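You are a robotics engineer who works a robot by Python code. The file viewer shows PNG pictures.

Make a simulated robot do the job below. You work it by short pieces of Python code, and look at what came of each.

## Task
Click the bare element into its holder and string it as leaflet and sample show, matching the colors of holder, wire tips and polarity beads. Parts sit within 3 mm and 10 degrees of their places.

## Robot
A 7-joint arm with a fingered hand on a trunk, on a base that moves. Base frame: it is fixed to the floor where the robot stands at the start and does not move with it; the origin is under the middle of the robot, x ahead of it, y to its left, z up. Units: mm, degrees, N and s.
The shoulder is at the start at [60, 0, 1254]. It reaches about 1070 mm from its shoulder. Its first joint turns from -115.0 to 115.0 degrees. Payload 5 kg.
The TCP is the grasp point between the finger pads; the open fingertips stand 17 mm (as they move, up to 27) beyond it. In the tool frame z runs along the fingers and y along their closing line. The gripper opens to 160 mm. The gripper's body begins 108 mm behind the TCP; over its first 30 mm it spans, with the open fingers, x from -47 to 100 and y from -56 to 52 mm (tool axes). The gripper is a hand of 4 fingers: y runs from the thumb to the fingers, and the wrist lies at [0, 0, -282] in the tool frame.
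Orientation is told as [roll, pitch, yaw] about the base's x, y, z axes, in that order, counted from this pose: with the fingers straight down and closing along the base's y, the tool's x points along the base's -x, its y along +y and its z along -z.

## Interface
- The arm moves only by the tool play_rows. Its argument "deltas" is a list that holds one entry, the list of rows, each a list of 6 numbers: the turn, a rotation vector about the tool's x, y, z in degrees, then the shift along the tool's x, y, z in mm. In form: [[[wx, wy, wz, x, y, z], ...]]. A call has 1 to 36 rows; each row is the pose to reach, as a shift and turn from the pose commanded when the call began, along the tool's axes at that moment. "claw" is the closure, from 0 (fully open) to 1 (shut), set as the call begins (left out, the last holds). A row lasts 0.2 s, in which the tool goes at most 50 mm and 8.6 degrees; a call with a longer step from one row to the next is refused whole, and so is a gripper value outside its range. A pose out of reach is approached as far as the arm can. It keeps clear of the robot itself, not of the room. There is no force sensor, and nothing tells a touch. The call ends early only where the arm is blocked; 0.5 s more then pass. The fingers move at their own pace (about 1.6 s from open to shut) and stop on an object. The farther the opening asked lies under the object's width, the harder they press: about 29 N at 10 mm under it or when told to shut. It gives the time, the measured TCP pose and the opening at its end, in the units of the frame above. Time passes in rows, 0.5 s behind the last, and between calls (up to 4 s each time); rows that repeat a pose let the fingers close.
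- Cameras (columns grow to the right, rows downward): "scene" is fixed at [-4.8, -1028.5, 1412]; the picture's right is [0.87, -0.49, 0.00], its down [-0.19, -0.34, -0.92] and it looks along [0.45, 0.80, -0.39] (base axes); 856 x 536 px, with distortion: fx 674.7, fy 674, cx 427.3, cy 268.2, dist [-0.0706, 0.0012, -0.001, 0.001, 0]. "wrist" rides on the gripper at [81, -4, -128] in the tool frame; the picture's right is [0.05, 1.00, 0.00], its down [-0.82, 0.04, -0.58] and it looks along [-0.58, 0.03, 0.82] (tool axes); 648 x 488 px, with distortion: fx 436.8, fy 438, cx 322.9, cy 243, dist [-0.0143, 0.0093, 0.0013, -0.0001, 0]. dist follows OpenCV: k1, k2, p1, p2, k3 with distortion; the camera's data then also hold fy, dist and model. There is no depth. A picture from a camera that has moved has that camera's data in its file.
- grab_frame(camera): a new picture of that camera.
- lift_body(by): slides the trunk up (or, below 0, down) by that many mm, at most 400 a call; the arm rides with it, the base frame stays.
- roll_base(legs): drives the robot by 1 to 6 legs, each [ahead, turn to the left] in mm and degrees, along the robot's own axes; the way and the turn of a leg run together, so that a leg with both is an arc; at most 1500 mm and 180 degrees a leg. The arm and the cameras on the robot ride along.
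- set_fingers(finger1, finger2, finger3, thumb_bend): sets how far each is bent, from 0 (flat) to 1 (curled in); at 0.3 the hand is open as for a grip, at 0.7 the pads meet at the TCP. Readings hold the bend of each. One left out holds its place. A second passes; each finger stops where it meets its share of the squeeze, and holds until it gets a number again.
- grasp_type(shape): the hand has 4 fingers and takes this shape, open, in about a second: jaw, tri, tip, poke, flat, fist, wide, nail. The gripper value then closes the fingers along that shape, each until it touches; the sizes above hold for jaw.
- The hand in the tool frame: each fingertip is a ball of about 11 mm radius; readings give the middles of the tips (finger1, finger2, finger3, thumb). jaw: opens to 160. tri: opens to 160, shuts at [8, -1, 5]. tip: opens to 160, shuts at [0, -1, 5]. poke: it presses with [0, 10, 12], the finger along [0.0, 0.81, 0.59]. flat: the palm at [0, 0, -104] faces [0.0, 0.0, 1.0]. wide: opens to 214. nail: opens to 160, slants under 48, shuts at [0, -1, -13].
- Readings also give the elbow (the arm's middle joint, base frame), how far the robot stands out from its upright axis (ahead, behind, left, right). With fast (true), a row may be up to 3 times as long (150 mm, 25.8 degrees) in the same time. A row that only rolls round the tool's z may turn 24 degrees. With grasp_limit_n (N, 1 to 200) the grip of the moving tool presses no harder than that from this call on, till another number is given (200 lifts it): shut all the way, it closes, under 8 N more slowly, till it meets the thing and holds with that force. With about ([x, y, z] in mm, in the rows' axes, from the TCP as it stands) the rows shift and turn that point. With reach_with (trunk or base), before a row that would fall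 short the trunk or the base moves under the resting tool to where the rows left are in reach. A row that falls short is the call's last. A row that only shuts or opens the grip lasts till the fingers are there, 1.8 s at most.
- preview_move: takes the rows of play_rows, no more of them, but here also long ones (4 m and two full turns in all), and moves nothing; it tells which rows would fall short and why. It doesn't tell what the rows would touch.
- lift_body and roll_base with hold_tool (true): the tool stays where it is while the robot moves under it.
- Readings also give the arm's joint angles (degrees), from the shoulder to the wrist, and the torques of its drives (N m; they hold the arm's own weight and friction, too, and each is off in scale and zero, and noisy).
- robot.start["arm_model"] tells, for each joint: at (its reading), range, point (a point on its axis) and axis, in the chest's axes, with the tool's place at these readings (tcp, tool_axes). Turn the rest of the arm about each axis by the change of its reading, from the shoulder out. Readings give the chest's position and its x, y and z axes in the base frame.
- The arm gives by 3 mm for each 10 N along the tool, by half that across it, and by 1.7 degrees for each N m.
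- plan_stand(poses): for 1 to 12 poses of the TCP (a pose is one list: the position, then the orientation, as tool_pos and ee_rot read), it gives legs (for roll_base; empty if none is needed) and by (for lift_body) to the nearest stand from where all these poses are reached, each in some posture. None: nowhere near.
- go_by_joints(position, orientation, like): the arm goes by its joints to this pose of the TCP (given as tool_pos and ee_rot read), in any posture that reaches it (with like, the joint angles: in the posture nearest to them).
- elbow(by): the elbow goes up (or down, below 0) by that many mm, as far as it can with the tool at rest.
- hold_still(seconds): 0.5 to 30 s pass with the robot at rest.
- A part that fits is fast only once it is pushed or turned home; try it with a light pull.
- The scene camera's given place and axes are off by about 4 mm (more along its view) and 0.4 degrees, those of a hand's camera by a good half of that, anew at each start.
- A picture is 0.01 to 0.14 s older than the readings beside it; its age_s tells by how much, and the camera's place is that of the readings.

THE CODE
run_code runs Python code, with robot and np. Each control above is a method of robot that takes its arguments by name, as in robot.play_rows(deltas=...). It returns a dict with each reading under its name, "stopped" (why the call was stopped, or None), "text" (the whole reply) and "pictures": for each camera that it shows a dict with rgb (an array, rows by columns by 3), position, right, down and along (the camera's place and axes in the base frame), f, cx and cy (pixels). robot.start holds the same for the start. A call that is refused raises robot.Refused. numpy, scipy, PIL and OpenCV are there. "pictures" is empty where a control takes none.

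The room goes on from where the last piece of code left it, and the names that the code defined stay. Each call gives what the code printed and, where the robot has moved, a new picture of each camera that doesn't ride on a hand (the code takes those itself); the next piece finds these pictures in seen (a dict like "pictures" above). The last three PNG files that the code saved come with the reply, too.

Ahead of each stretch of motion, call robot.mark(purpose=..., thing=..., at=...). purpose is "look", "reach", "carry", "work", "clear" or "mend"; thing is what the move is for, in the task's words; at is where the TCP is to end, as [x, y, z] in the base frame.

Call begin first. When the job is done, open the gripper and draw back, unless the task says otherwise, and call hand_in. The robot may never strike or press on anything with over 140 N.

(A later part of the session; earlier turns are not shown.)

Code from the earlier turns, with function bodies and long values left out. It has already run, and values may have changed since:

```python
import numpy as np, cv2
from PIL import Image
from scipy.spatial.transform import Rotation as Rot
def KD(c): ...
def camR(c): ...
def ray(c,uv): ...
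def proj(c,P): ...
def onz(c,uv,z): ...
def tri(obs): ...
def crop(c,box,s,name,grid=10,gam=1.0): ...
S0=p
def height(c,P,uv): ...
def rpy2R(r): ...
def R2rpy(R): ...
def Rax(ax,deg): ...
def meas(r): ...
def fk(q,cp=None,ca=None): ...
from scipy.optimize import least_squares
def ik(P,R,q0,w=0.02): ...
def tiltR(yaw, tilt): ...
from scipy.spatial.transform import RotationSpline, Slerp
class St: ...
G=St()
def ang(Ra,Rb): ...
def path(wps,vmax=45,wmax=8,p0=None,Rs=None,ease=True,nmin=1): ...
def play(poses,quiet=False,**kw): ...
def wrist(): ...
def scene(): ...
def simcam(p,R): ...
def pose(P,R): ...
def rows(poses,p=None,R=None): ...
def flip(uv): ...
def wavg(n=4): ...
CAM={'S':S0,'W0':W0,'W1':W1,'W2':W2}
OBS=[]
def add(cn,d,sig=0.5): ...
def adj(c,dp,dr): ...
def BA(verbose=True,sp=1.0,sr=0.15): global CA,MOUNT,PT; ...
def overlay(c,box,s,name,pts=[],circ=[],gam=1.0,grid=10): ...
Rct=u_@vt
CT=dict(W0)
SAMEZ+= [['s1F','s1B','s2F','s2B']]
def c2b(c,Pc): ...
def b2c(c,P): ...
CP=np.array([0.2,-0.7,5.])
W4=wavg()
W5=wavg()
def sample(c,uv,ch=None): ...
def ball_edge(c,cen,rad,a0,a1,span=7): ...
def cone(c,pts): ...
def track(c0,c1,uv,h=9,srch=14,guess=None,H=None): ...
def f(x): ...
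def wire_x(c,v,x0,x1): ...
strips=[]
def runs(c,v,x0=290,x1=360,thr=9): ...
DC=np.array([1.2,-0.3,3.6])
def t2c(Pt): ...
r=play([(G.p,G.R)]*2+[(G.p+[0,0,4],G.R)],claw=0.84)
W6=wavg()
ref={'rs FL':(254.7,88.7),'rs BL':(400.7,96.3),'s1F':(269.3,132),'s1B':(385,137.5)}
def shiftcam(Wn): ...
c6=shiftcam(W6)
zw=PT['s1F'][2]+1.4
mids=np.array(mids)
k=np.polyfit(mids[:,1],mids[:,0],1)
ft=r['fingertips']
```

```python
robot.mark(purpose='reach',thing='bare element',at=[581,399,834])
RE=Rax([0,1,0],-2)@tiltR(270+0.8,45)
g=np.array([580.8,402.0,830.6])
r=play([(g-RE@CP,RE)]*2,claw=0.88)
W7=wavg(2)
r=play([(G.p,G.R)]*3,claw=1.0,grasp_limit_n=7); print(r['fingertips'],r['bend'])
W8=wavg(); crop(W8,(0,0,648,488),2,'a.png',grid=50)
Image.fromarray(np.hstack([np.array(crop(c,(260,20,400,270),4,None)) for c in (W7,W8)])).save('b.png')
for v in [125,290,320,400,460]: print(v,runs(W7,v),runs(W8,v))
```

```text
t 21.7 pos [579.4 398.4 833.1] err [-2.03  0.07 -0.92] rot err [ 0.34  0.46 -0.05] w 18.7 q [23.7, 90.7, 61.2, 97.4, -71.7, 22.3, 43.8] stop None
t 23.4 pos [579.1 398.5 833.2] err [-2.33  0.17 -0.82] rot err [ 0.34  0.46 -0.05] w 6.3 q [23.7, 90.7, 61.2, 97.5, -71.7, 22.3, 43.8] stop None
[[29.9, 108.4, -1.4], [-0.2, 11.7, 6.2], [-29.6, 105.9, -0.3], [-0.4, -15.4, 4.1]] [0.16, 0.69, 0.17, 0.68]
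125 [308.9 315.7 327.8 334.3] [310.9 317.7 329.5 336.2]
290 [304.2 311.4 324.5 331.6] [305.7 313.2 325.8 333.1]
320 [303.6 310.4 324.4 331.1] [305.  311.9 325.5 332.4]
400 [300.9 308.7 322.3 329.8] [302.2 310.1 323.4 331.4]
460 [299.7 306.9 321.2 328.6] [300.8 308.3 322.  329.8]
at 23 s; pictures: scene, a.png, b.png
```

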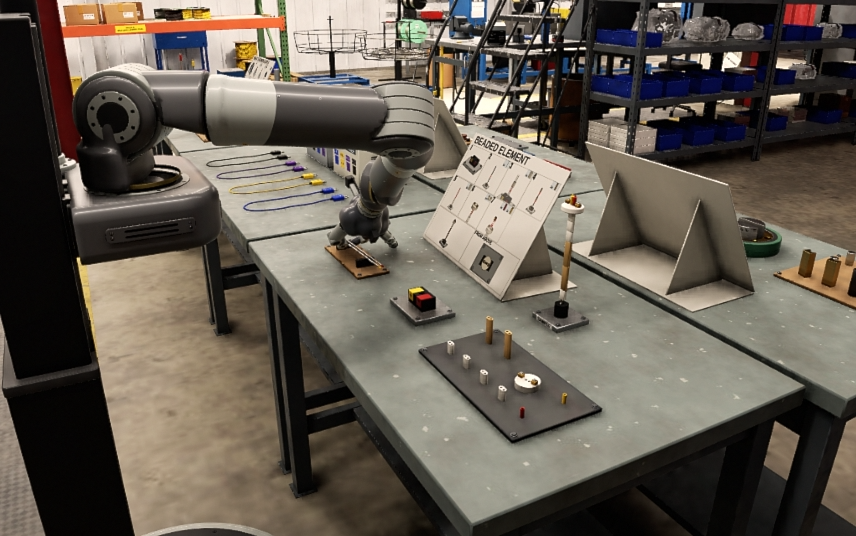

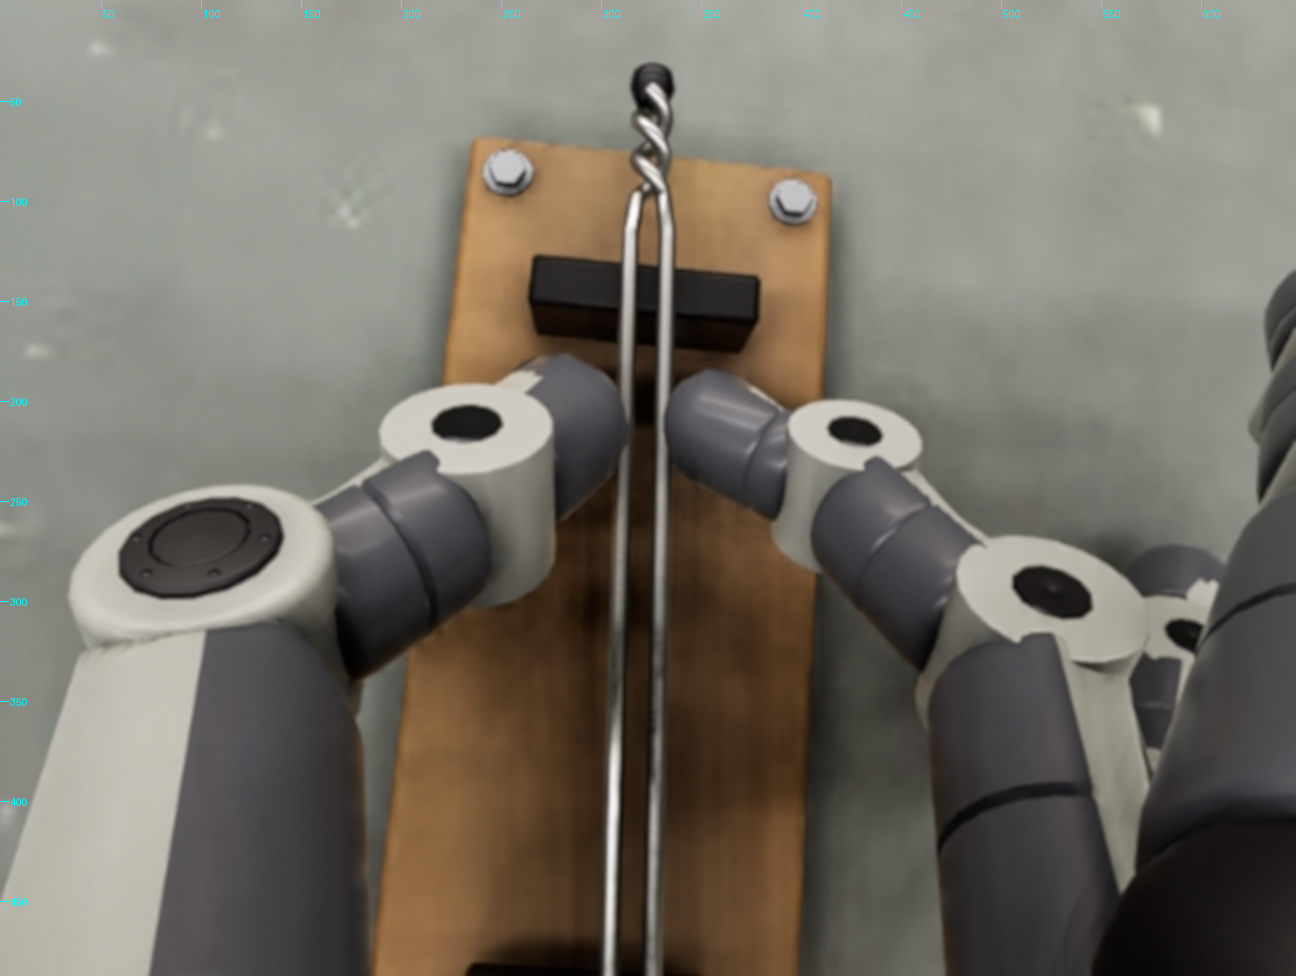

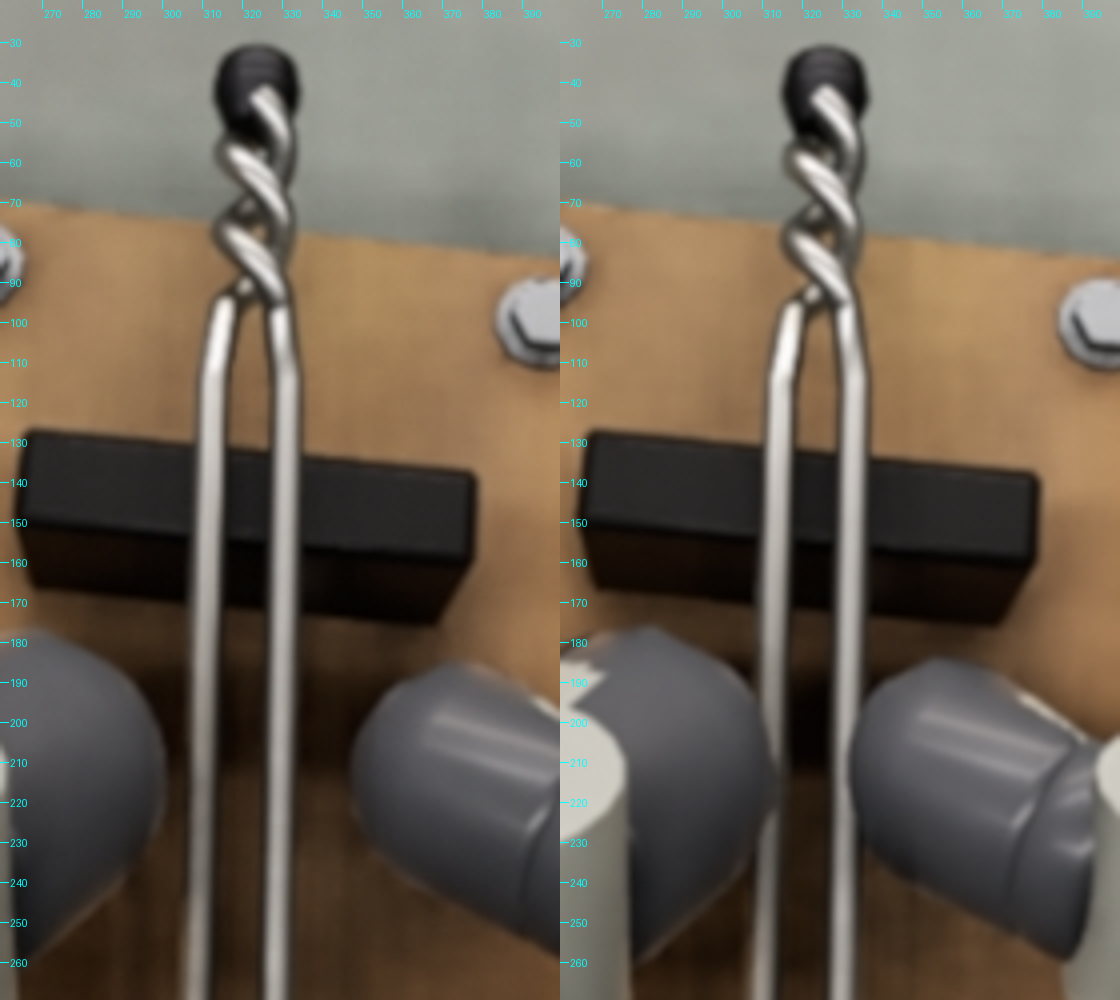

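```python
robot.mark(purpose='carry',thing='bare element',at=[640,48,910])
r=play(path([(G.p+[0,0,40],G.R)],vmax=14)); print(r['fingertips'],r['bend'])
W9=wavg(); crop(W9,(0,0,648,488),2,'a.png',grid=50)
Image.fromarray(np.hstack([np.array(crop(c,(260,20,400,270),4,None)) for c in (W8,W9)])).save('b.png')
```

```text
t 24.8 pos [580.5 399.9 872.8] err [-0.93  1.57 -1.22] rot err [0.15 0.38 0.07] w 6.1 q [24.7, 87.2, 63.5, 100.2, -72.2, 24.2, 46.4] stop None
[[29.8, 97.7, 4.6], [-0.2, 11.7, 6.2], [-30.4, 95.0, 3.7], [-0.4, -15.4, 4.1]] [0.25, 0.69, 0.26, 0.68]
at 25 s; pictures: scene, a.png, b.png
```

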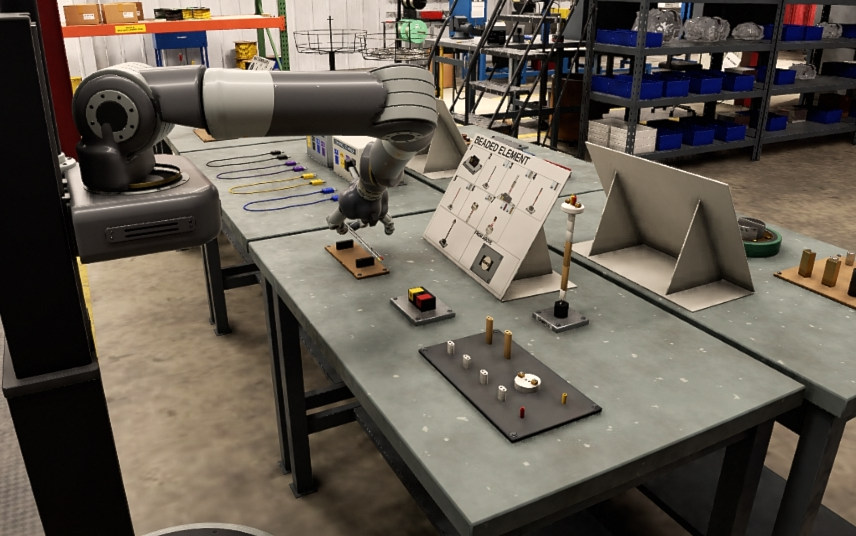

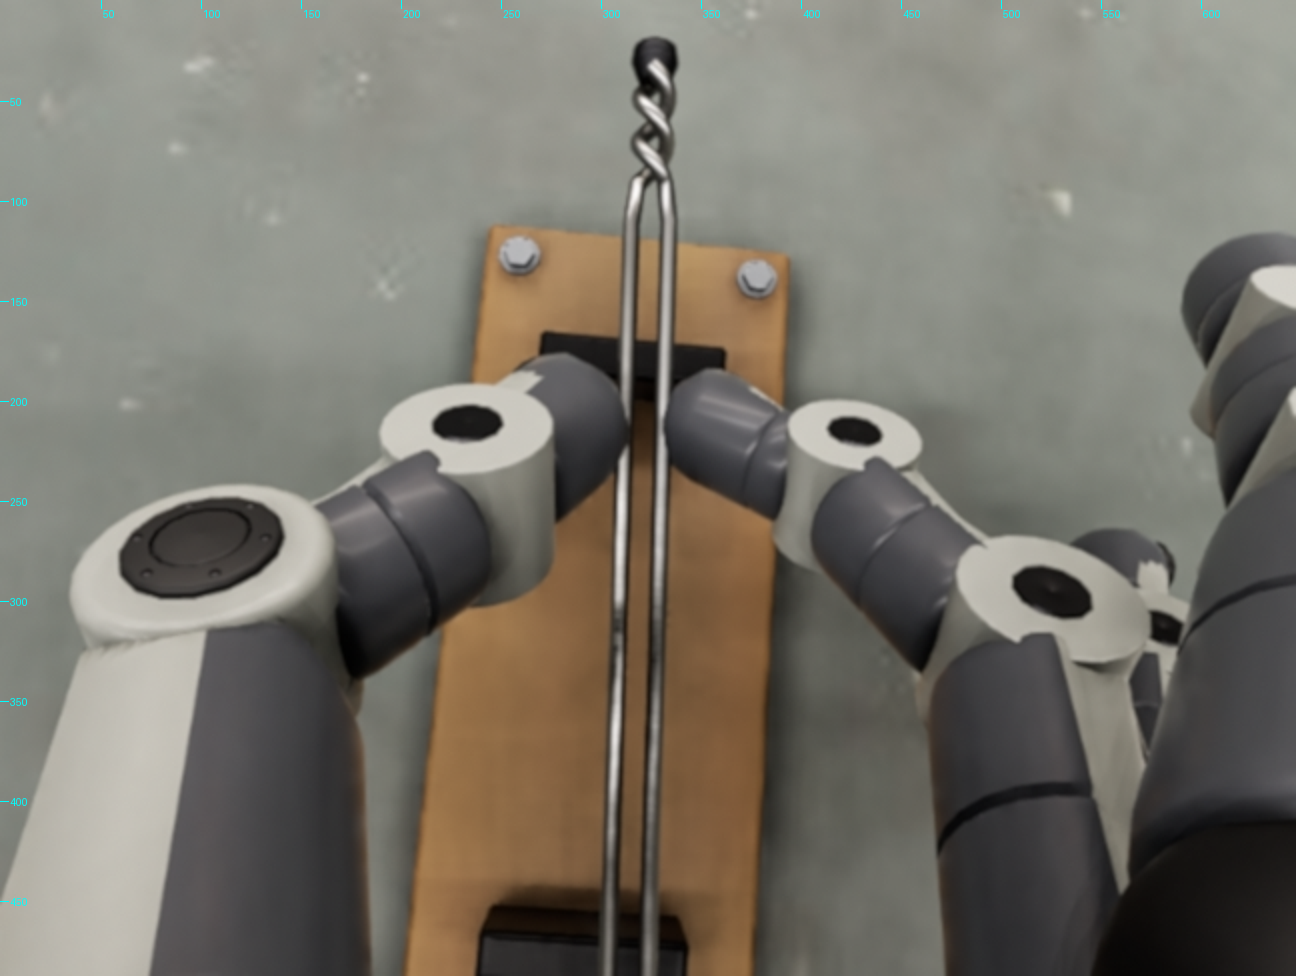

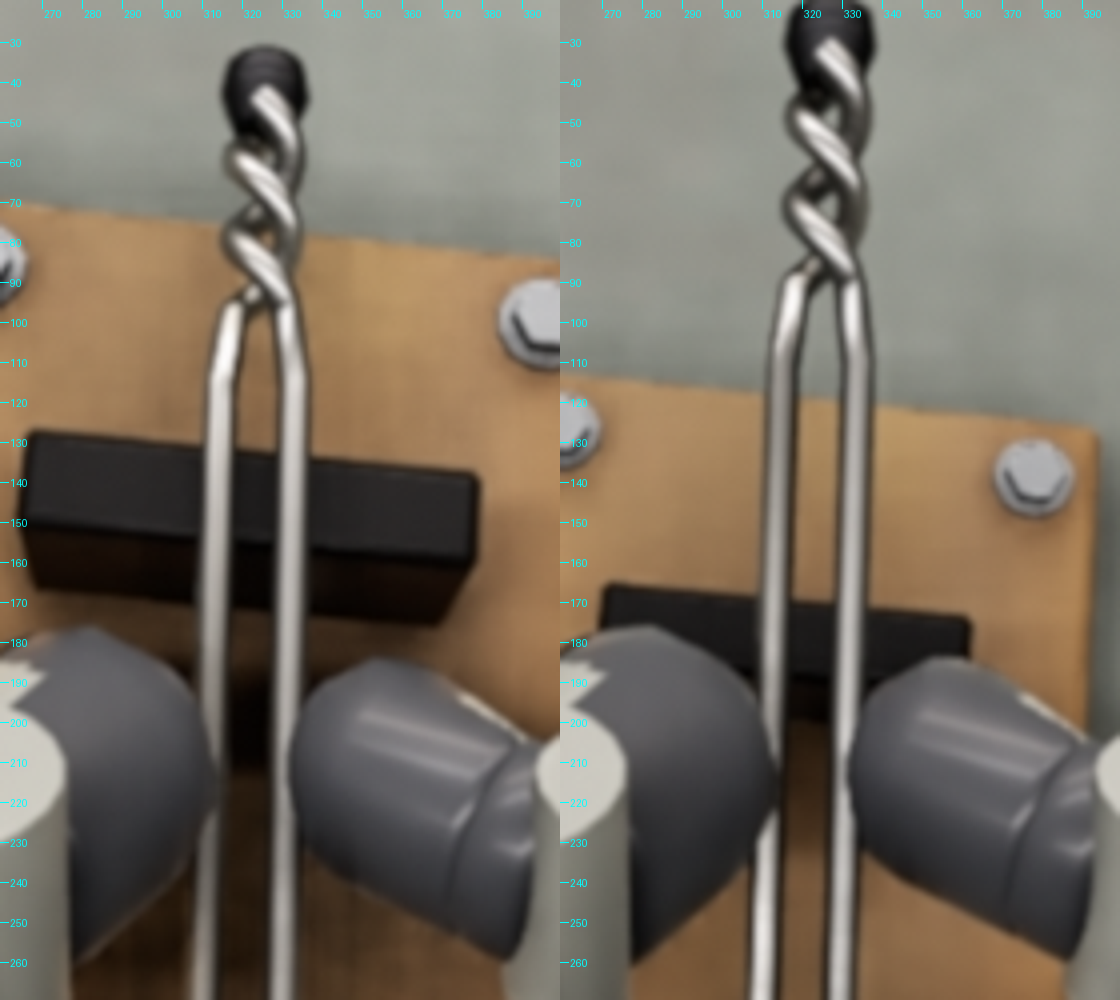

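```python
Wa=wavg(2); print(track(W9,Wa,(326,29),h=12)[0]-[326,29], track(W9,Wa,(610,140),h=12)[0]-[610,140])
S2=scene(); crop(S2,(315,190,415,285),10,'a.png')
for v in [125,290,320,400,460]: print(v,runs(W9,v))
```

```text
[-0.02 -0.01] [-0.01 -0.02]
125 [311.5 317.4 330.4 336.6]
290 [306.1 312.5 325.7 331.8]
320 [305.7 311.4 325.6 330.8]
400 [302.9 308.7 322.5 328.4]
460 [299.  308.1 319.8 328.8]
at 25 s; pictures: a.png
```

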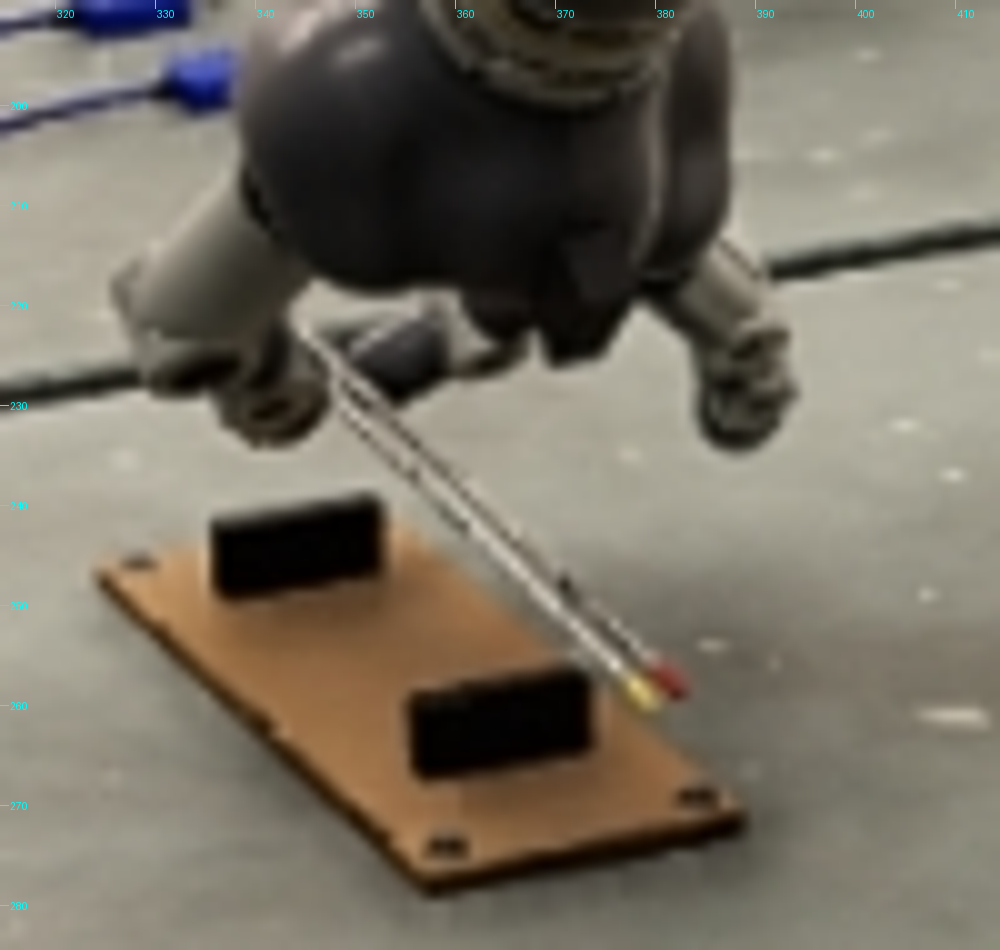

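```python
def BA(verbose=True,sp=0.9,sr=0.1):
    global PT,CA,MOUNT
    cn=list(CAM); cnt={}
    for o in OBS: cnt.setdefault(o[1],[]).append(o)
    pn=[k for k in cnt if len(cnt[k])>1]
    P0=np.array([tri([(CAM[o[0]],o[2]) for o in cnt[k]])[0] for k in pn])
    by={c:[o for o in OBS if o[0]==c and o[1] in pn] for c in cn}
    idx={c:[pn.index(o[1]) for o in by[c]] for c in cn}
    uv={c:np.array([o[2] for o in by[c]]) for c in cn}; sg={c:np.array([o[3] for o in by[c]])[:,None] for c in cn}
    nc=len(cn); Pp=t2c(CP)
    def cams(x):
        m=x[:6];out={}
        for i,c in enumerate(cn):
            d=x[6+6*i:12+6*i]
            if c=='S': out[c]=adj(CAM[c],d[:3],d[3:])
            else:
                M=camR(CAM[c]); out[c]=adj(CAM[c],d[:3]+M@m[:3],d[3:]+M@m[3:])
        return out
    def f(x):
        cs=cams(x);P=x[6+6*nc:].reshape(-1,3);res=[x[:3]/[2,2,3],x[3:6]/.2,(x[:3]+np.cross(np.radians(x[3:6]),Pp)+DC)/[.2,.2,.3]]
        for i,c in enumerate(cn):
            d=x[6+6*i:12+6*i]; res+=[d[:3]/(4 if c=='S' else sp),d[3:]/(.3 if c=='S' else sr)]
            if len(by[c]): res.append(((proj(cs[c],P[idx[c]])-uv[c])/sg[c]).ravel())
        for g in SAMEZ:
            z=[P[pn.index(k),2] for k in g if k in pn]
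            if len(z)>1: res.append((np.array(z)-np.mean(z))/.15)
        return np.concatenate(res)
    s=least_squares(f,np.r_[np.zeros(6+6*nc),P0.ravel()],loss='soft_l1',f_scale=2,x_scale='jac')
    x=s.x;CA=cams(x);PT=dict(zip(pn,x[6+6*nc:].reshape(-1,3)));MOUNT=x[:6]
    if verbose:
        print('mount',x[:6],'cost',s.cost)
        for i,c in enumerate(cn):
            e=proj(CA[c],[PT[o[1]] for o in by[c]])-uv[c]
            print(c,x[6+6*i:12+6*i],'rms',np.sqrt((e**2).mean()).round(2),[(by[c][j][1],e[j].round(1)) for j in range(len(e)) if np.abs(e[j]).max()>1.2])
    return PT
BA()
for k in ['hole','pFR','s1F','junc','yel','red','w1top','w4top','disc','cornerA']: print(k,PT[k])
# element in the hand from W9: junction ball at known distance from the pinch
def c2t(Pc): return Rct@(np.array(Pc)-DC)+CT['position']
def cray(uv):
    K,D=KD(CT); n=cv2.undistortPoints(np.array([[uv]],float),K,D)[0,0]; return np.array([n[0],n[1],1.])
Pe=cray((321.3,212))*(t2c(CP)[2]+0.8); print('element at pinch',c2t(Pe))
zw=PT['s1F'][2]+1.4
J8=cray((325.7,41.3)); up=camR(W8)[2]; J8=J8*((up@Pe)/(up@J8)); LJ=np.linalg.norm(J8-Pe); print('LJ',LJ,c2t(J8))
def junc_in_hand(uv):
    d=cray(uv); a=d@d;b=-2*d@Pe;cc=Pe@Pe-LJ**2; t=(-b+np.sqrt(b*b-4*a*cc))/2/a; return d*t
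J9=junc_in_hand((326.7,29)); a9=c2t(Pe)-c2t(J9); a9/=np.linalg.norm(a9); print(c2t(J9),a9,np.degrees(np.arctan2(-a9[2],-a9[0])))
tipP=G.p+G.R@(c2t(Pe)+a9*(239-LJ)); print(tipP,proj(CA['S'],tipP))
```

```text
mount [-1.02  0.38 -3.51  0.02 -0.05  0.05] cost 16.660495424794764
S [ 1.92 -4.27 -0.63  0.31 -0.07  0.09] rms 0.23 []
W0 [-0.15  0.09 -0.1  -0.    0.02  0.02] rms 0.18 []
W1 [ 0.38  0.49  0.03  0.   -0.01 -0.04] rms 0.27 []
W2 [-0.46 -0.39  0.33 -0.04  0.03 -0.01] rms 0.14 []
W3 [ 0.91 -0.25 -0.67 -0.06 -0.04 -0.  ] rms 0.22 []
W4 [-0.74  0.26  0.42  0.04  0.02  0.02] rms 0.13 []
hole [587.11  48.33 837.67]
pFR [541.88  -9.28 810.88]
s1F [555.74 433.96 827.77]
junc [578.59 476.81 829.27]
yel [569.   237.99 829.82]
red [576.09 237.71 829.82]
w1top [ 541.93 -141.21  827.17]
w4top [ 537.92 -304.22  827.18]
disc [ 594.5  -294.46  818.99]
cornerA [ 492.03 -396.73  806.46]
element at pinch [ 0.01 -1.65  5.88]
LJ 69.15575164895317 [48.77 -2.47 54.91]
[54.18 -2.42 48.87] [-0.78  0.01 -0.62] 38.43802235918339
[584.81 233.8  850.56] [[380.41 257.11]]
at 25 s; pictures: none, as the robot has not moved
```

```python
LF=[tri([(CA['S'],a),(CA['W1'],flip(b))]) for a,b in [((476,134),(679,18)),((423,236),(527,373)),((502,301),(864,698))]]; print(LF)
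LP=np.array([x[0] for x in LF]); nL=np.cross(LP[0]-LP[1],LP[2]-LP[1]); nL/=np.linalg.norm(nL); nL*=-np.sign(nL[0]); print(nL)
RI=tiltR(173,-47); Jt=c2t(J9); HOLE=PT['hole'].copy()
preI=HOLE+[0,0,28]-RI@Jt
Rmid=Slerp([0,1],Rot.from_matrix([G.R,RI]))(.5).as_matrix()
ps=path([((585,235,975),Rmid),(preI,RI)],vmax=36,wmax=7)
print(len(ps),robot.preview_move(deltas=[rows(ps+[(preI-[0,0,55],RI)])])['text'])
for p_,R_ in ps[::2]+[(preI-[0,0,55],RI)]:
    wr=p_-282*R_[:,2]; cam=p_+R_@[100,0,-128]
    print(p_.round(),'wrist',wr.round(),round((wr-LP[1])@nL),'cam',round((cam-LP[1])@nL),cam[2].round(),'tip',(p_+R_@(c2t(Pe)+a9*175)).round(),'J',(p_+R_@Jt).round())
```

```text
[(array([ 937.13,  399.55, 1063.16]), [array([-0.7, -1.1]), array([-1.2, -2. ])]), (array([785.33, 403.44, 810.17]), [array([-0.4, -0. ]), array([-0.6,  0. ])]), (array([753.1 ,   1.07, 799.94]), [array([ 0., -0.]), array([ 0.1, -0. ])])]
[-0.86  0.06  0.51]
20 every row is in reach
fingertips at the last pose, as now bent (base frame): [[590.0, -52.0, 858.0], [579.0, 35.0, 878.0], [550.0, -45.0, 902.0], [584.0, 63.0, 880.0]]
[582. 391. 882.] wrist [ 578.  197. 1087.] 309 cam 294 1044.0 tip [579. 221. 863.] J [581. 464. 884.]
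[583. 361. 913.] wrist [ 584.  192. 1139.] 330 cam 290 1074.0 tip [557. 191. 915.] J [590. 433. 906.]
[584. 326. 941.] wrist [ 597.  186. 1186.] 342 cam 279 1096.0 tip [536. 164. 969.] J [600. 395. 923.]
[584. 291. 962.] wrist [ 616.  179. 1219.] 342 cam 260 1106.0 tip [ 521.  142. 1018.] J [606. 354. 933.]
[585. 254. 973.] wrist [ 641.  169. 1237.] 330 cam 235 1102.0 tip [ 512.  123. 1057.] J [610. 309. 934.]
[585. 216. 975.] wrist [ 669.  154. 1237.] 305 cam 204 1084.0 tip [ 509.  108. 1085.] J [611. 262. 925.]
[585. 177. 973.] wrist [ 699.  134. 1228.] 273 cam 173 1060.0 tip [ 514.   95. 1106.] J [609. 212. 914.]
[585. 136. 969.] wrist [ 730.  106. 1209.] 235 cam 144 1031.0 tip [ 525.   82. 1119.] J [605. 161. 903.]
[586.  94. 959.] wrist [ 760.   70. 1179.] 193 cam 116 998.0 tip [ 542.   68. 1122.] J [598. 108. 888.]
[586.  56. 943.] wrist [ 785.   32. 1142.] 150 cam 92 962.0 tip [ 562.   52. 1113.] J [589.  60. 871.]
[586.  46. 884.] wrist [ 790.   21. 1076.] 111 cam 58 898.0 tip [ 568.   48. 1054.] J [587.  48. 811.]
at 25 s; pictures: scene
```

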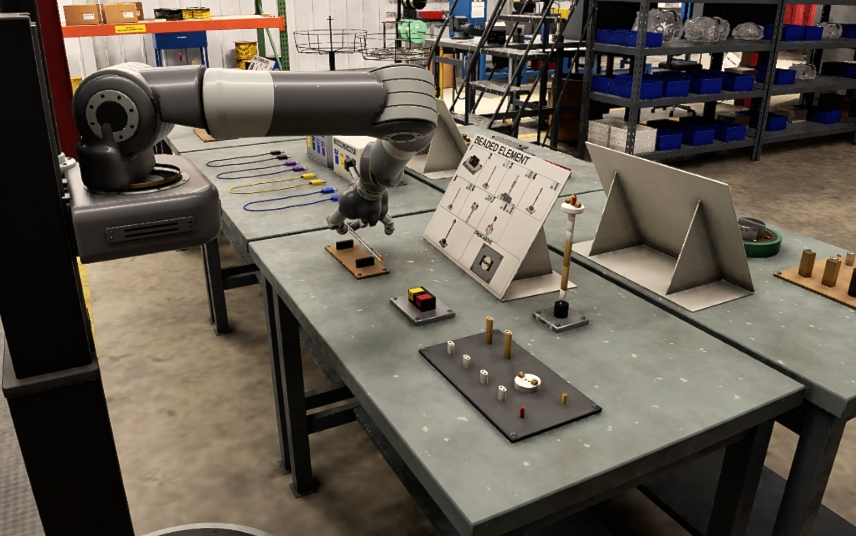

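```python
robot.mark(purpose='carry',thing='bare element',at=[float(x) for x in preI])
r=play(ps); print(r['fingertips'],r['bend'])
W10=wavg(); crop(W10,(0,0,648,488),2,'a.png',grid=50)
S3=scene(); crop(S3,(370,150,510,330),6,'b.png')
```

```text
t 29.9 pos [586.3  45.4 936.9] err [ 0.68 -0.67 -1.72] rot err [0.05 0.4  0.1 ] w 6.1 q [13.9, 73.1, 32.0, 59.8, -60.9, 122.4, 69.5] stop None
[[30.6, 95.0, 3.9], [-0.2, 11.7, 6.2], [-29.6, 94.0, 4.4], [-0.4, -15.4, 4.1]] [0.27, 0.69, 0.27, 0.68]
at 30 s; pictures: scene, a.png, b.png
```

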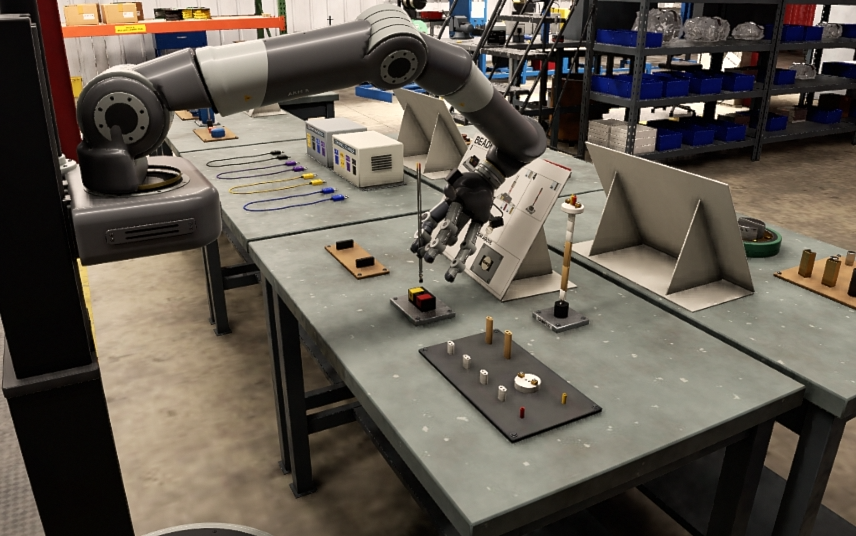

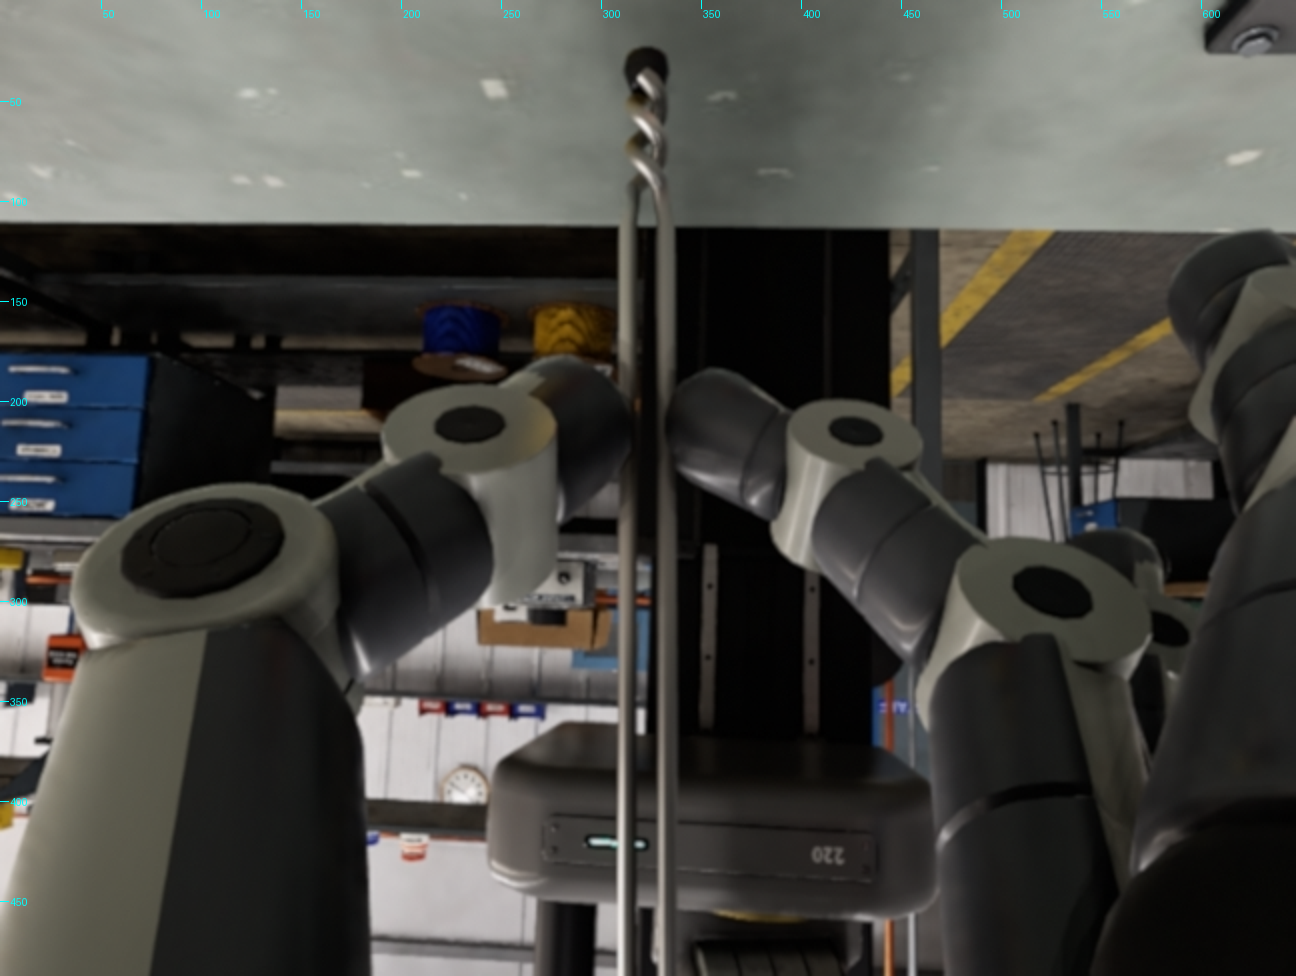

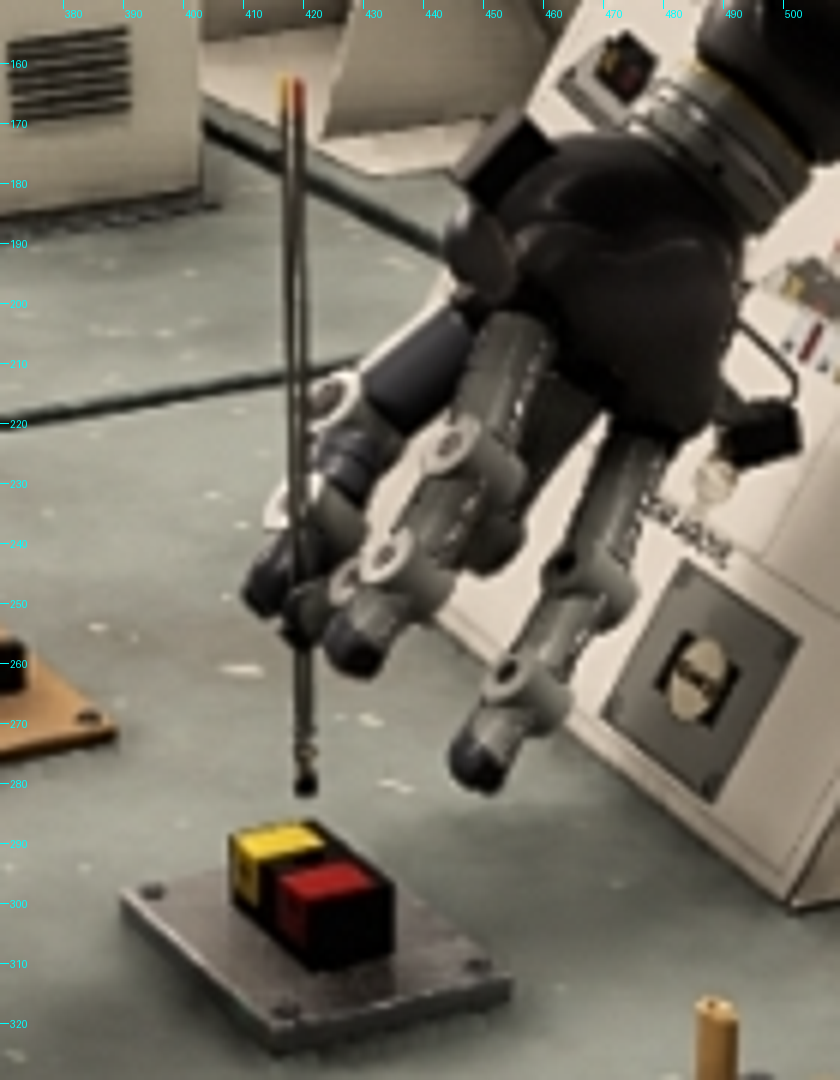

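```python
def fixcam(c):
    M=camR(c); return adj(c,M@MOUNT[:3],M@MOUNT[3:])
def savg(n=4):
    c=scene(); c['rgb']=np.mean([c['rgb']]+[scene()['rgb'] for _ in range(n-1)],axis=0).round().astype(np.uint8); return c
S3=savg(6)
a=crop(S3,(405,155,435,180),20,None,grid=5); b=crop(S3,(405,270,435,295),20,None,grid=5,gam=.7)
Image.fromarray(np.hstack([np.array(a),np.array(b)])).save('a.png')
Image.fromarray(np.hstack([np.array(crop(c,(295,10,355,130),8,None)) for c in (W4,W9,W10)])).save('b.png')
c10=fixcam(W10)
J=junc_in_hand((322.7,33.5)); print('J hand',c2t(J),'via cmd',G.p+G.R@c2t(J),'via cam',c2b(c10,J),'pinch',c2b(c10,Pe))
print('tri',tri([(c10,(322.7,33.5)),(CA['S'],(420.3,280))]))
print('hole px',proj(CA['S'],[HOLE,HOLE+[0,0,26]]), 'tray screw',proj(c10,PT['screwFL']))
```

```text
J hand [52.14 -3.83 51.27] via cmd [584.16  50.11 865.52] via cam [583.88  49.01 864.  ] pinch [581.74  47.17 933.1 ]
tri (array([585.46,  49.1 , 865.52]), [array([-0.7,  1.2]), array([0.2, 0.2])])
hole px [[421.43 292.79]
 [421.37 281.  ]] tray screw [[627.96  22.86]]
at 30 s; pictures: a.png, b.png
```

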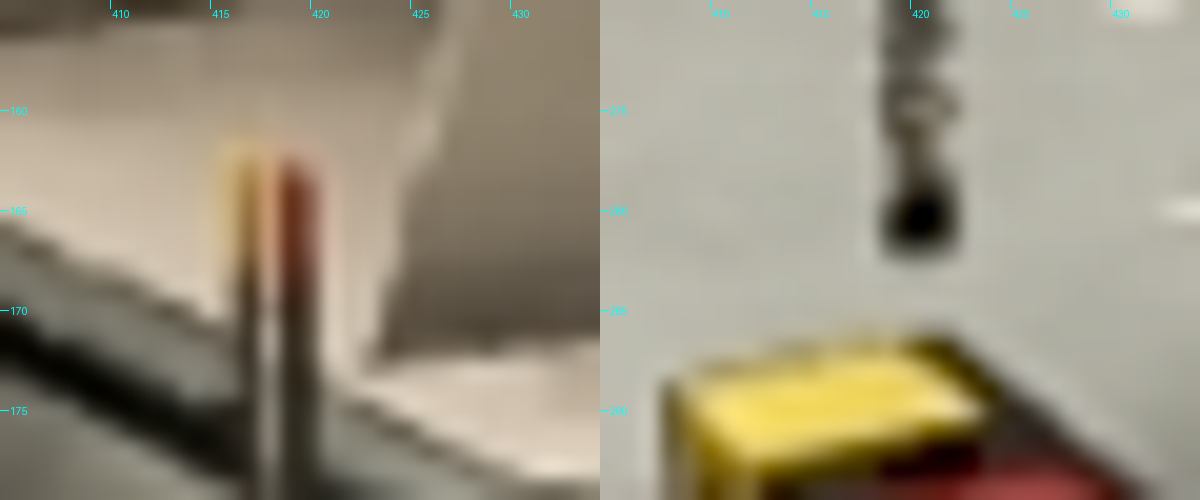

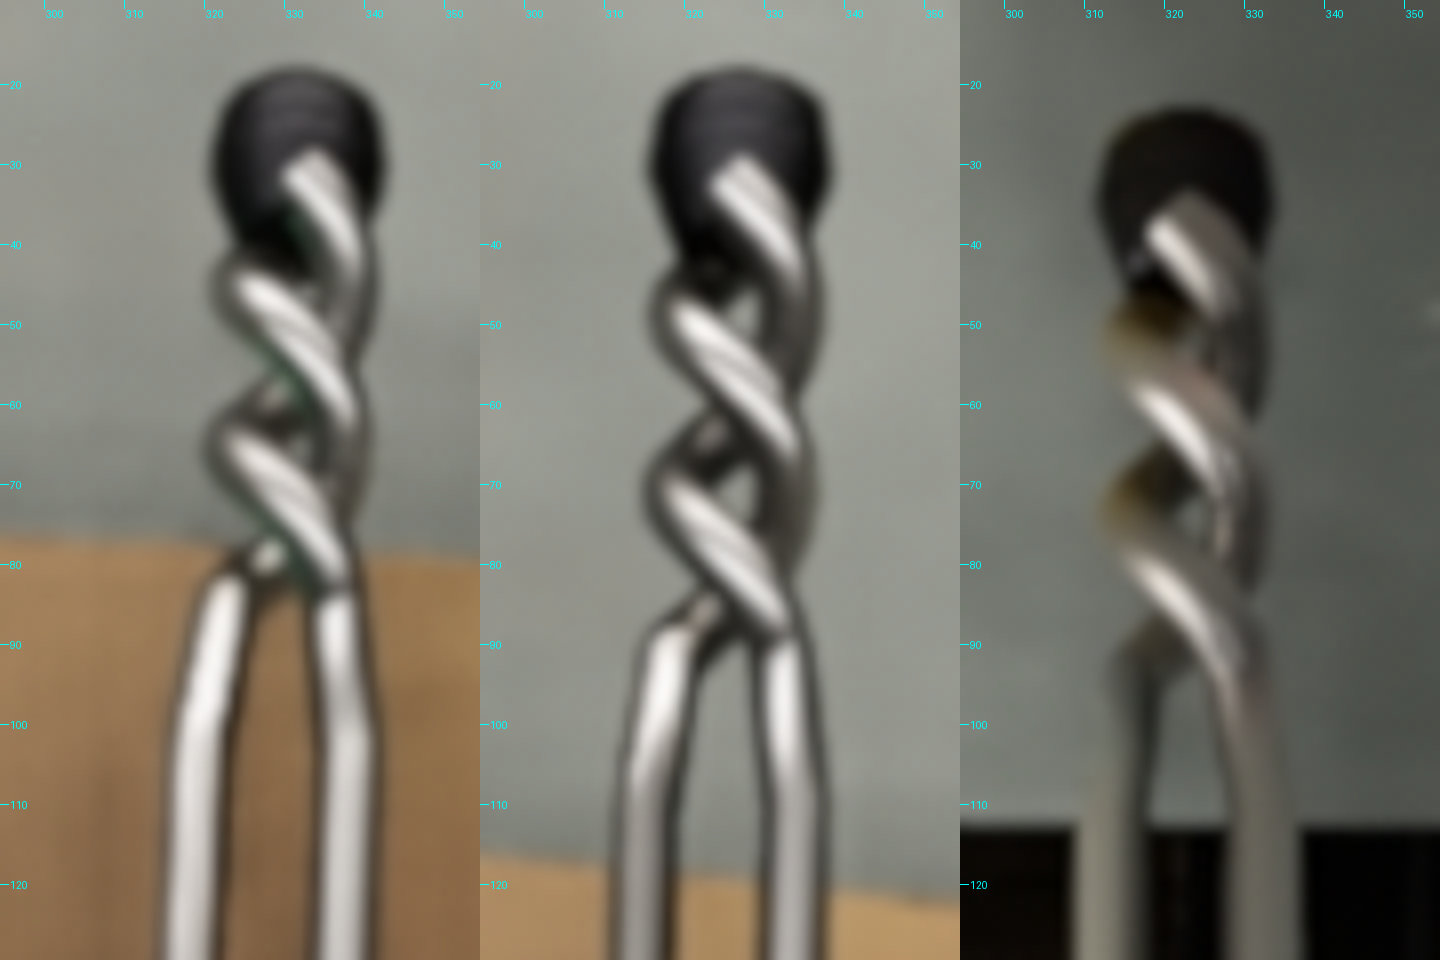

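```python
robot.mark(purpose='carry',thing='bare element',at=[588,45,918])
Jt=c2t(J); Pt=c2t(Pe)
dirE=c2b(c10,Pe)-c2b(c10,J); dirE/=np.linalg.norm(dirE); print(dirE,proj(CA['S'],np.array([585,49,865])+239*dirE))
def rot_to(a,b):
    a=np.array(a,float)/np.linalg.norm(a);b=np.array(b,float)/np.linalg.norm(b);v=np.cross(a,b);s_=np.linalg.norm(v)
    return np.eye(3) if s_<1e-9 else Rot.from_rotvec(v/s_*np.arctan2(s_,a@b)).as_matrix()
RI2=Rax([0,0,1],-8)@rot_to(dirE,[0,0,1])@G.R
tgt=HOLE+[-0.6,1.1,8]-RI2@Jt
ps=path([(tgt,RI2)],vmax=10,wmax=4); print(robot.preview_move(deltas=[rows(ps+[(tgt-[0,0,38],RI2)])])['text'])
r=play(ps)
W11=wavg(); crop(W11,(220,0,440,140),6,'a.png',gam=.6)
S4=savg(6); crop(S4,(390,160,460,320),7,'b.png')
```

```text
[-0.03 -0.03  1.  ] [[417.71 164.49]]
every row is in reach
fingertips at the last pose, as now bent (base frame): [[581.0, -50.0, 857.0], [582.0, 37.0, 876.0], [543.0, -37.0, 902.0], [590.0, 63.0, 876.0]]
t 31.1 pos [589.1  46.1 918. ] err [-0.8  -0.75 -0.77] rot err [-0.17  0.53  0.2 ] w 6.1 q [14.6, 76.5, 31.1, 56.2, -57.8, 122.6, 74.6] stop None
at 31 s; pictures: scene, a.png, b.png
```

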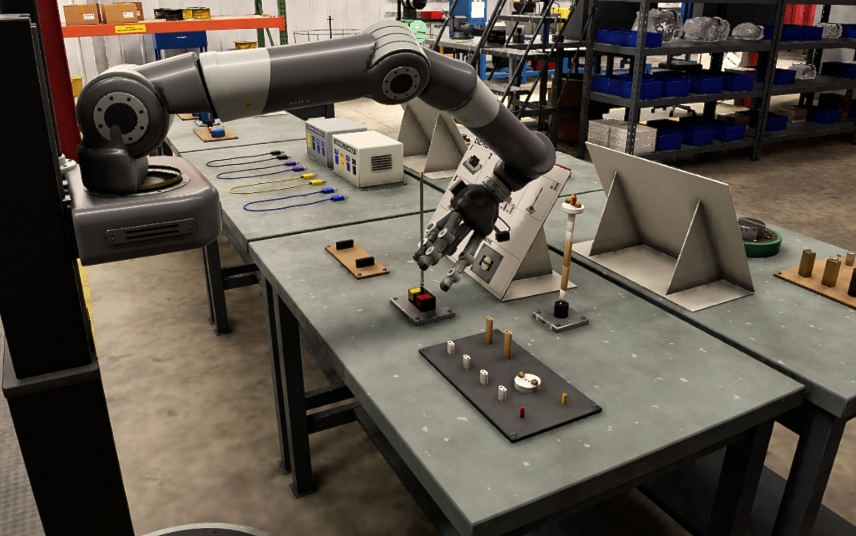

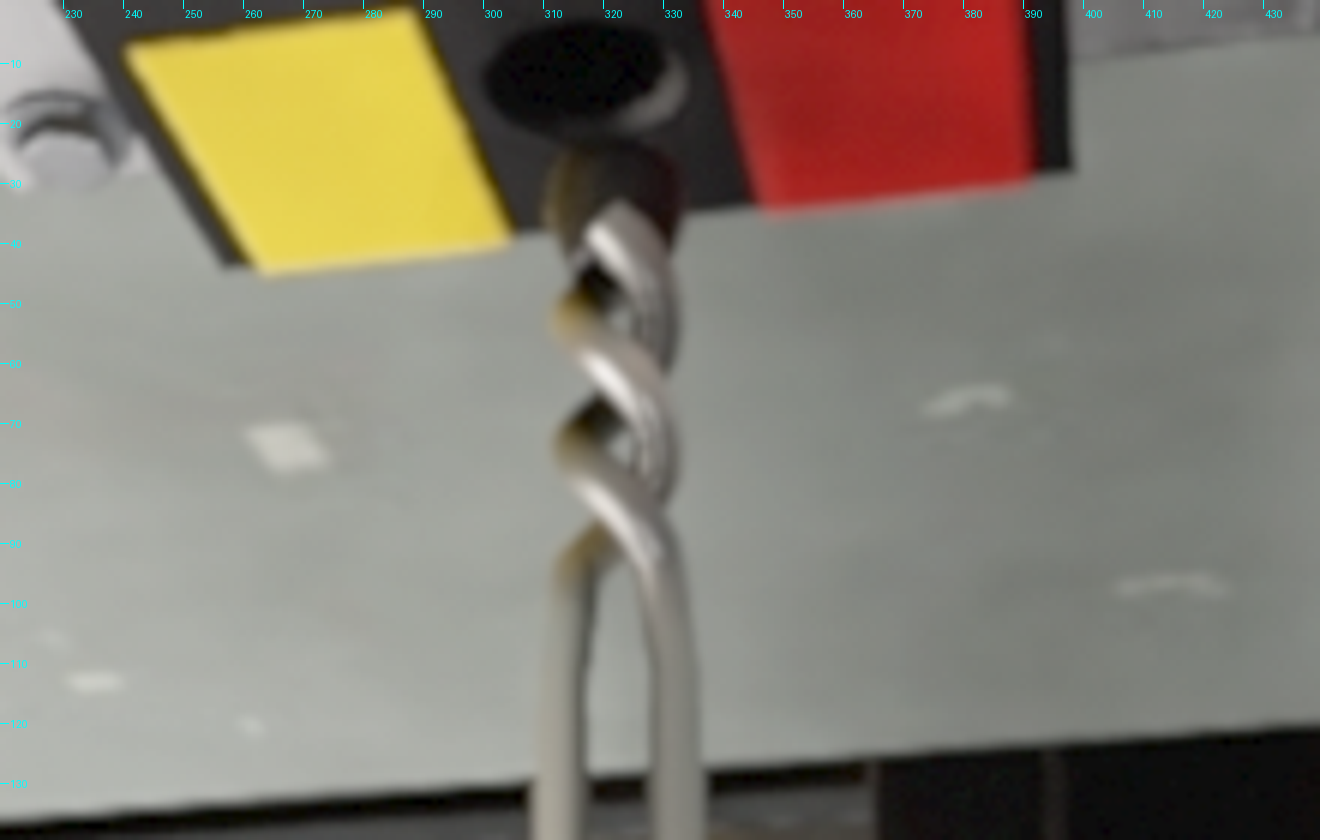

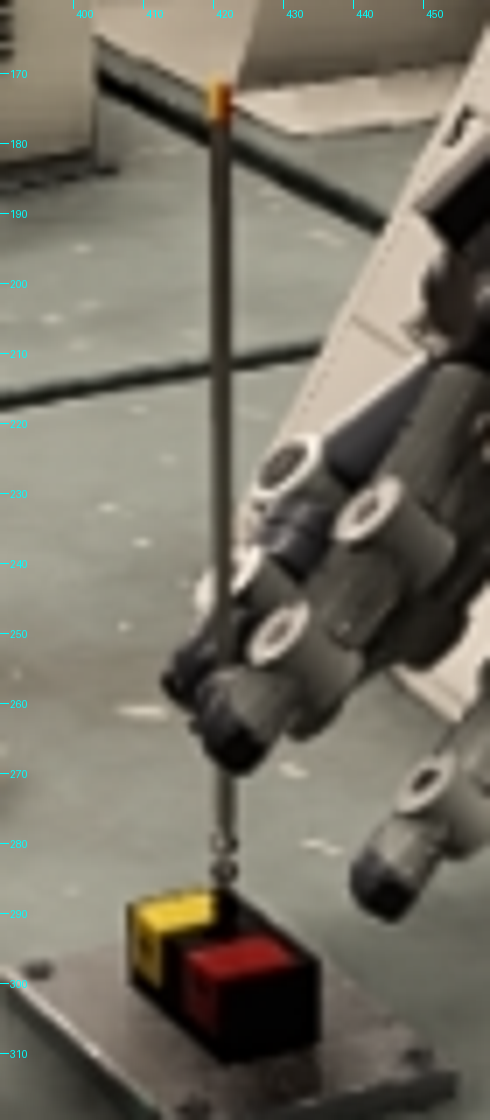

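```python
def pnp(c,d,sp=1.0,sr=0.1,sig=.4,verbose=True):
    c=fixcam(c); P=np.array([PT[k] if isinstance(k,str) else k for k in d]); U=np.array(list(d.values()),float)
    s=least_squares(lambda x:np.r_[((proj(adj(c,x[:3],x[3:]),P)-U)/sig).ravel(),x[:3]/sp,x[3:]/sr],np.zeros(6),loss='soft_l1',f_scale=2)
    if verbose: print('pnp',s.x,(s.fun[:-6]*sig).round(1))
    return adj(c,s.x[:3],s.x[3:])
c11=pnp(W11,{'hole':(317,12.7),'blk top FL':(256.3,44),'blk top FR':(398.7,28.3),'hs FL':(230,26.5)})
J=junc_in_hand((321.7,33.8)); Jb=c2b(c11,J); Pb=c2b(c11,Pe); print('J',Jb,'J-hole',Jb-HOLE,'pinch-hole',Pb-HOLE)
print('scene pred',proj(CA['S'],[Jb,Pb,Jb+(Pb-Jb)/LJ*239,HOLE+[0,0,246]]))
def prof(S,v0,v1):
    a=S['rgb'].astype(float).mean(2); b=S0['rgb'].astype(float).mean(2)
    out=[]
    for v in range(v0,v1):
        k=np.median(a[v,400:412]/b[v,400:412]); d=1-a[v,412:430]/(b[v,412:430]*k); xs=np.arange(412,430)
        x0=xs[d.argmax()]; m=abs(xs-x0)<=4; cx=(d*xs)[m].sum()/d[m].sum(); m=abs(xs-cx)<=3.6
        cx=(d*xs)[m].sum()/d[m].sum(); out.append((v,cx,d[m].sum(),(d*(xs-cx)**2)[m].sum()/d[m].sum()))
    return np.array(out)
for S in (S3,S4):
    o=prof(S,186,206); print(o.mean(0),o.std(0))
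def fit2(S,v0,v1):
    a=S['rgb'].astype(float).mean(2); b=S0['rgb'].astype(float).mean(2)
    return np.mean([1-a[v,413:428]/b[v,413:428]/np.median(a[v,400:412]/b[v,400:412]) for v in range(v0,v1)],axis=0)
for S in (S3,S4): print(fit2(S,186,190),fit2(S,200,204))
```

```text
pnp [-3.61 -1.35 -1.21 -0.09 -0.07 -0.01] [ 0.4  0.4  0.5  0.2 -0.7 -0.  -0.2 -1.4]
J [583.52  47.48 843.96] J-hole [-3.59 -0.86  6.29] pinch-hole [-3.43 -0.88 75.44]
scene pred [[420.05 290.48]
 [419.92 258.55]
 [419.61 174.42]
 [420.79 173.73]]
[195.5  418.65   2.04   0.9 ] [5.77 0.16 0.09 0.33]
[195.5  421.21   1.96   0.21] [5.77 0.06 0.09 0.29]
[-0.03 -0.04 -0.07 -0.03  0.48  0.65  0.65  0.44 -0.01 -0.04 -0.03 -0.03 -0.04 -0.03 -0.05] [-0.   -0.01 -0.03 -0.07  0.32  0.76  0.21  0.61  0.25 -0.05 -0.02 -0.02 -0.02 -0.03 -0.03]
[-0.04 -0.05 -0.05 -0.05 -0.05 -0.07 -0.03  0.62  0.7   0.7   0.05 -0.08 -0.06 -0.04 -0.04] [ 0.   -0.   -0.   -0.01 -0.   -0.03  0.    0.53  0.74  0.72  0.14 -0.03 -0.01 -0.01 -0.01]
at 31 s; pictures: none, as the robot has not moved
```

```python
c11=fixcam(W11); print(proj(c11,[HOLE]), 'J by reading',c2b(c11,J)-HOLE,'by cmd',G.p+G.R@c2t(J)-HOLE)
def cx_rows(S,v0,v1,x0=414,x1=429):
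    a=S['rgb'].astype(float).mean(2); b=S0['rgb'].astype(float).mean(2); o=[]
    for v in range(v0,v1):
        d=np.clip(1-a[v,x0:x1]/b[v,x0:x1]/np.median(a[v,400:410]/b[v,400:410]),0,1); d[d<.12]=0; o.append((d*np.arange(x0,x1)).sum()/d.sum())
    return np.array(o)
print(cx_rows(S4,272,286,417,426))
def f(x):
    c=adj(c11,x,[0,0,0]); Jb=c2b(c,J);Pb=c2b(c,Pe)
    return np.r_[(proj(c,[HOLE])[0]-[317,12.7])/.5,(proj(CA['S'],[Jb+(Pb-Jb)*.4])[0,0]-cx_rows(S4,272,280,417,426).mean())/.2,x/1.2]
s=least_squares(f,np.zeros(3)); c=adj(c11,s.x,[0,0,0]); print(s.x,s.fun,'J-hole',c2b(c,J)-HOLE,'pinch',c2b(c,Pe)-HOLE)
```

```text
[[323.3  14.5]] J by reading [-0.1   0.63  7.74] by cmd [-0.71  1.52  8.  ]
[421.78 421.78 421.77 421.78 421.95 421.9  421.94 421.76 422.01 421.75 421.51 421.65 421.58 421.59]
[-0.06 -2.43  1.02] [ 0.27  0.15 -0.35 -0.05 -2.03  0.85] J-hole [-0.16 -1.8   8.77] pinch [ 0.09 -1.94 77.92]
at 31 s; pictures: none, as the robot has not moved
```

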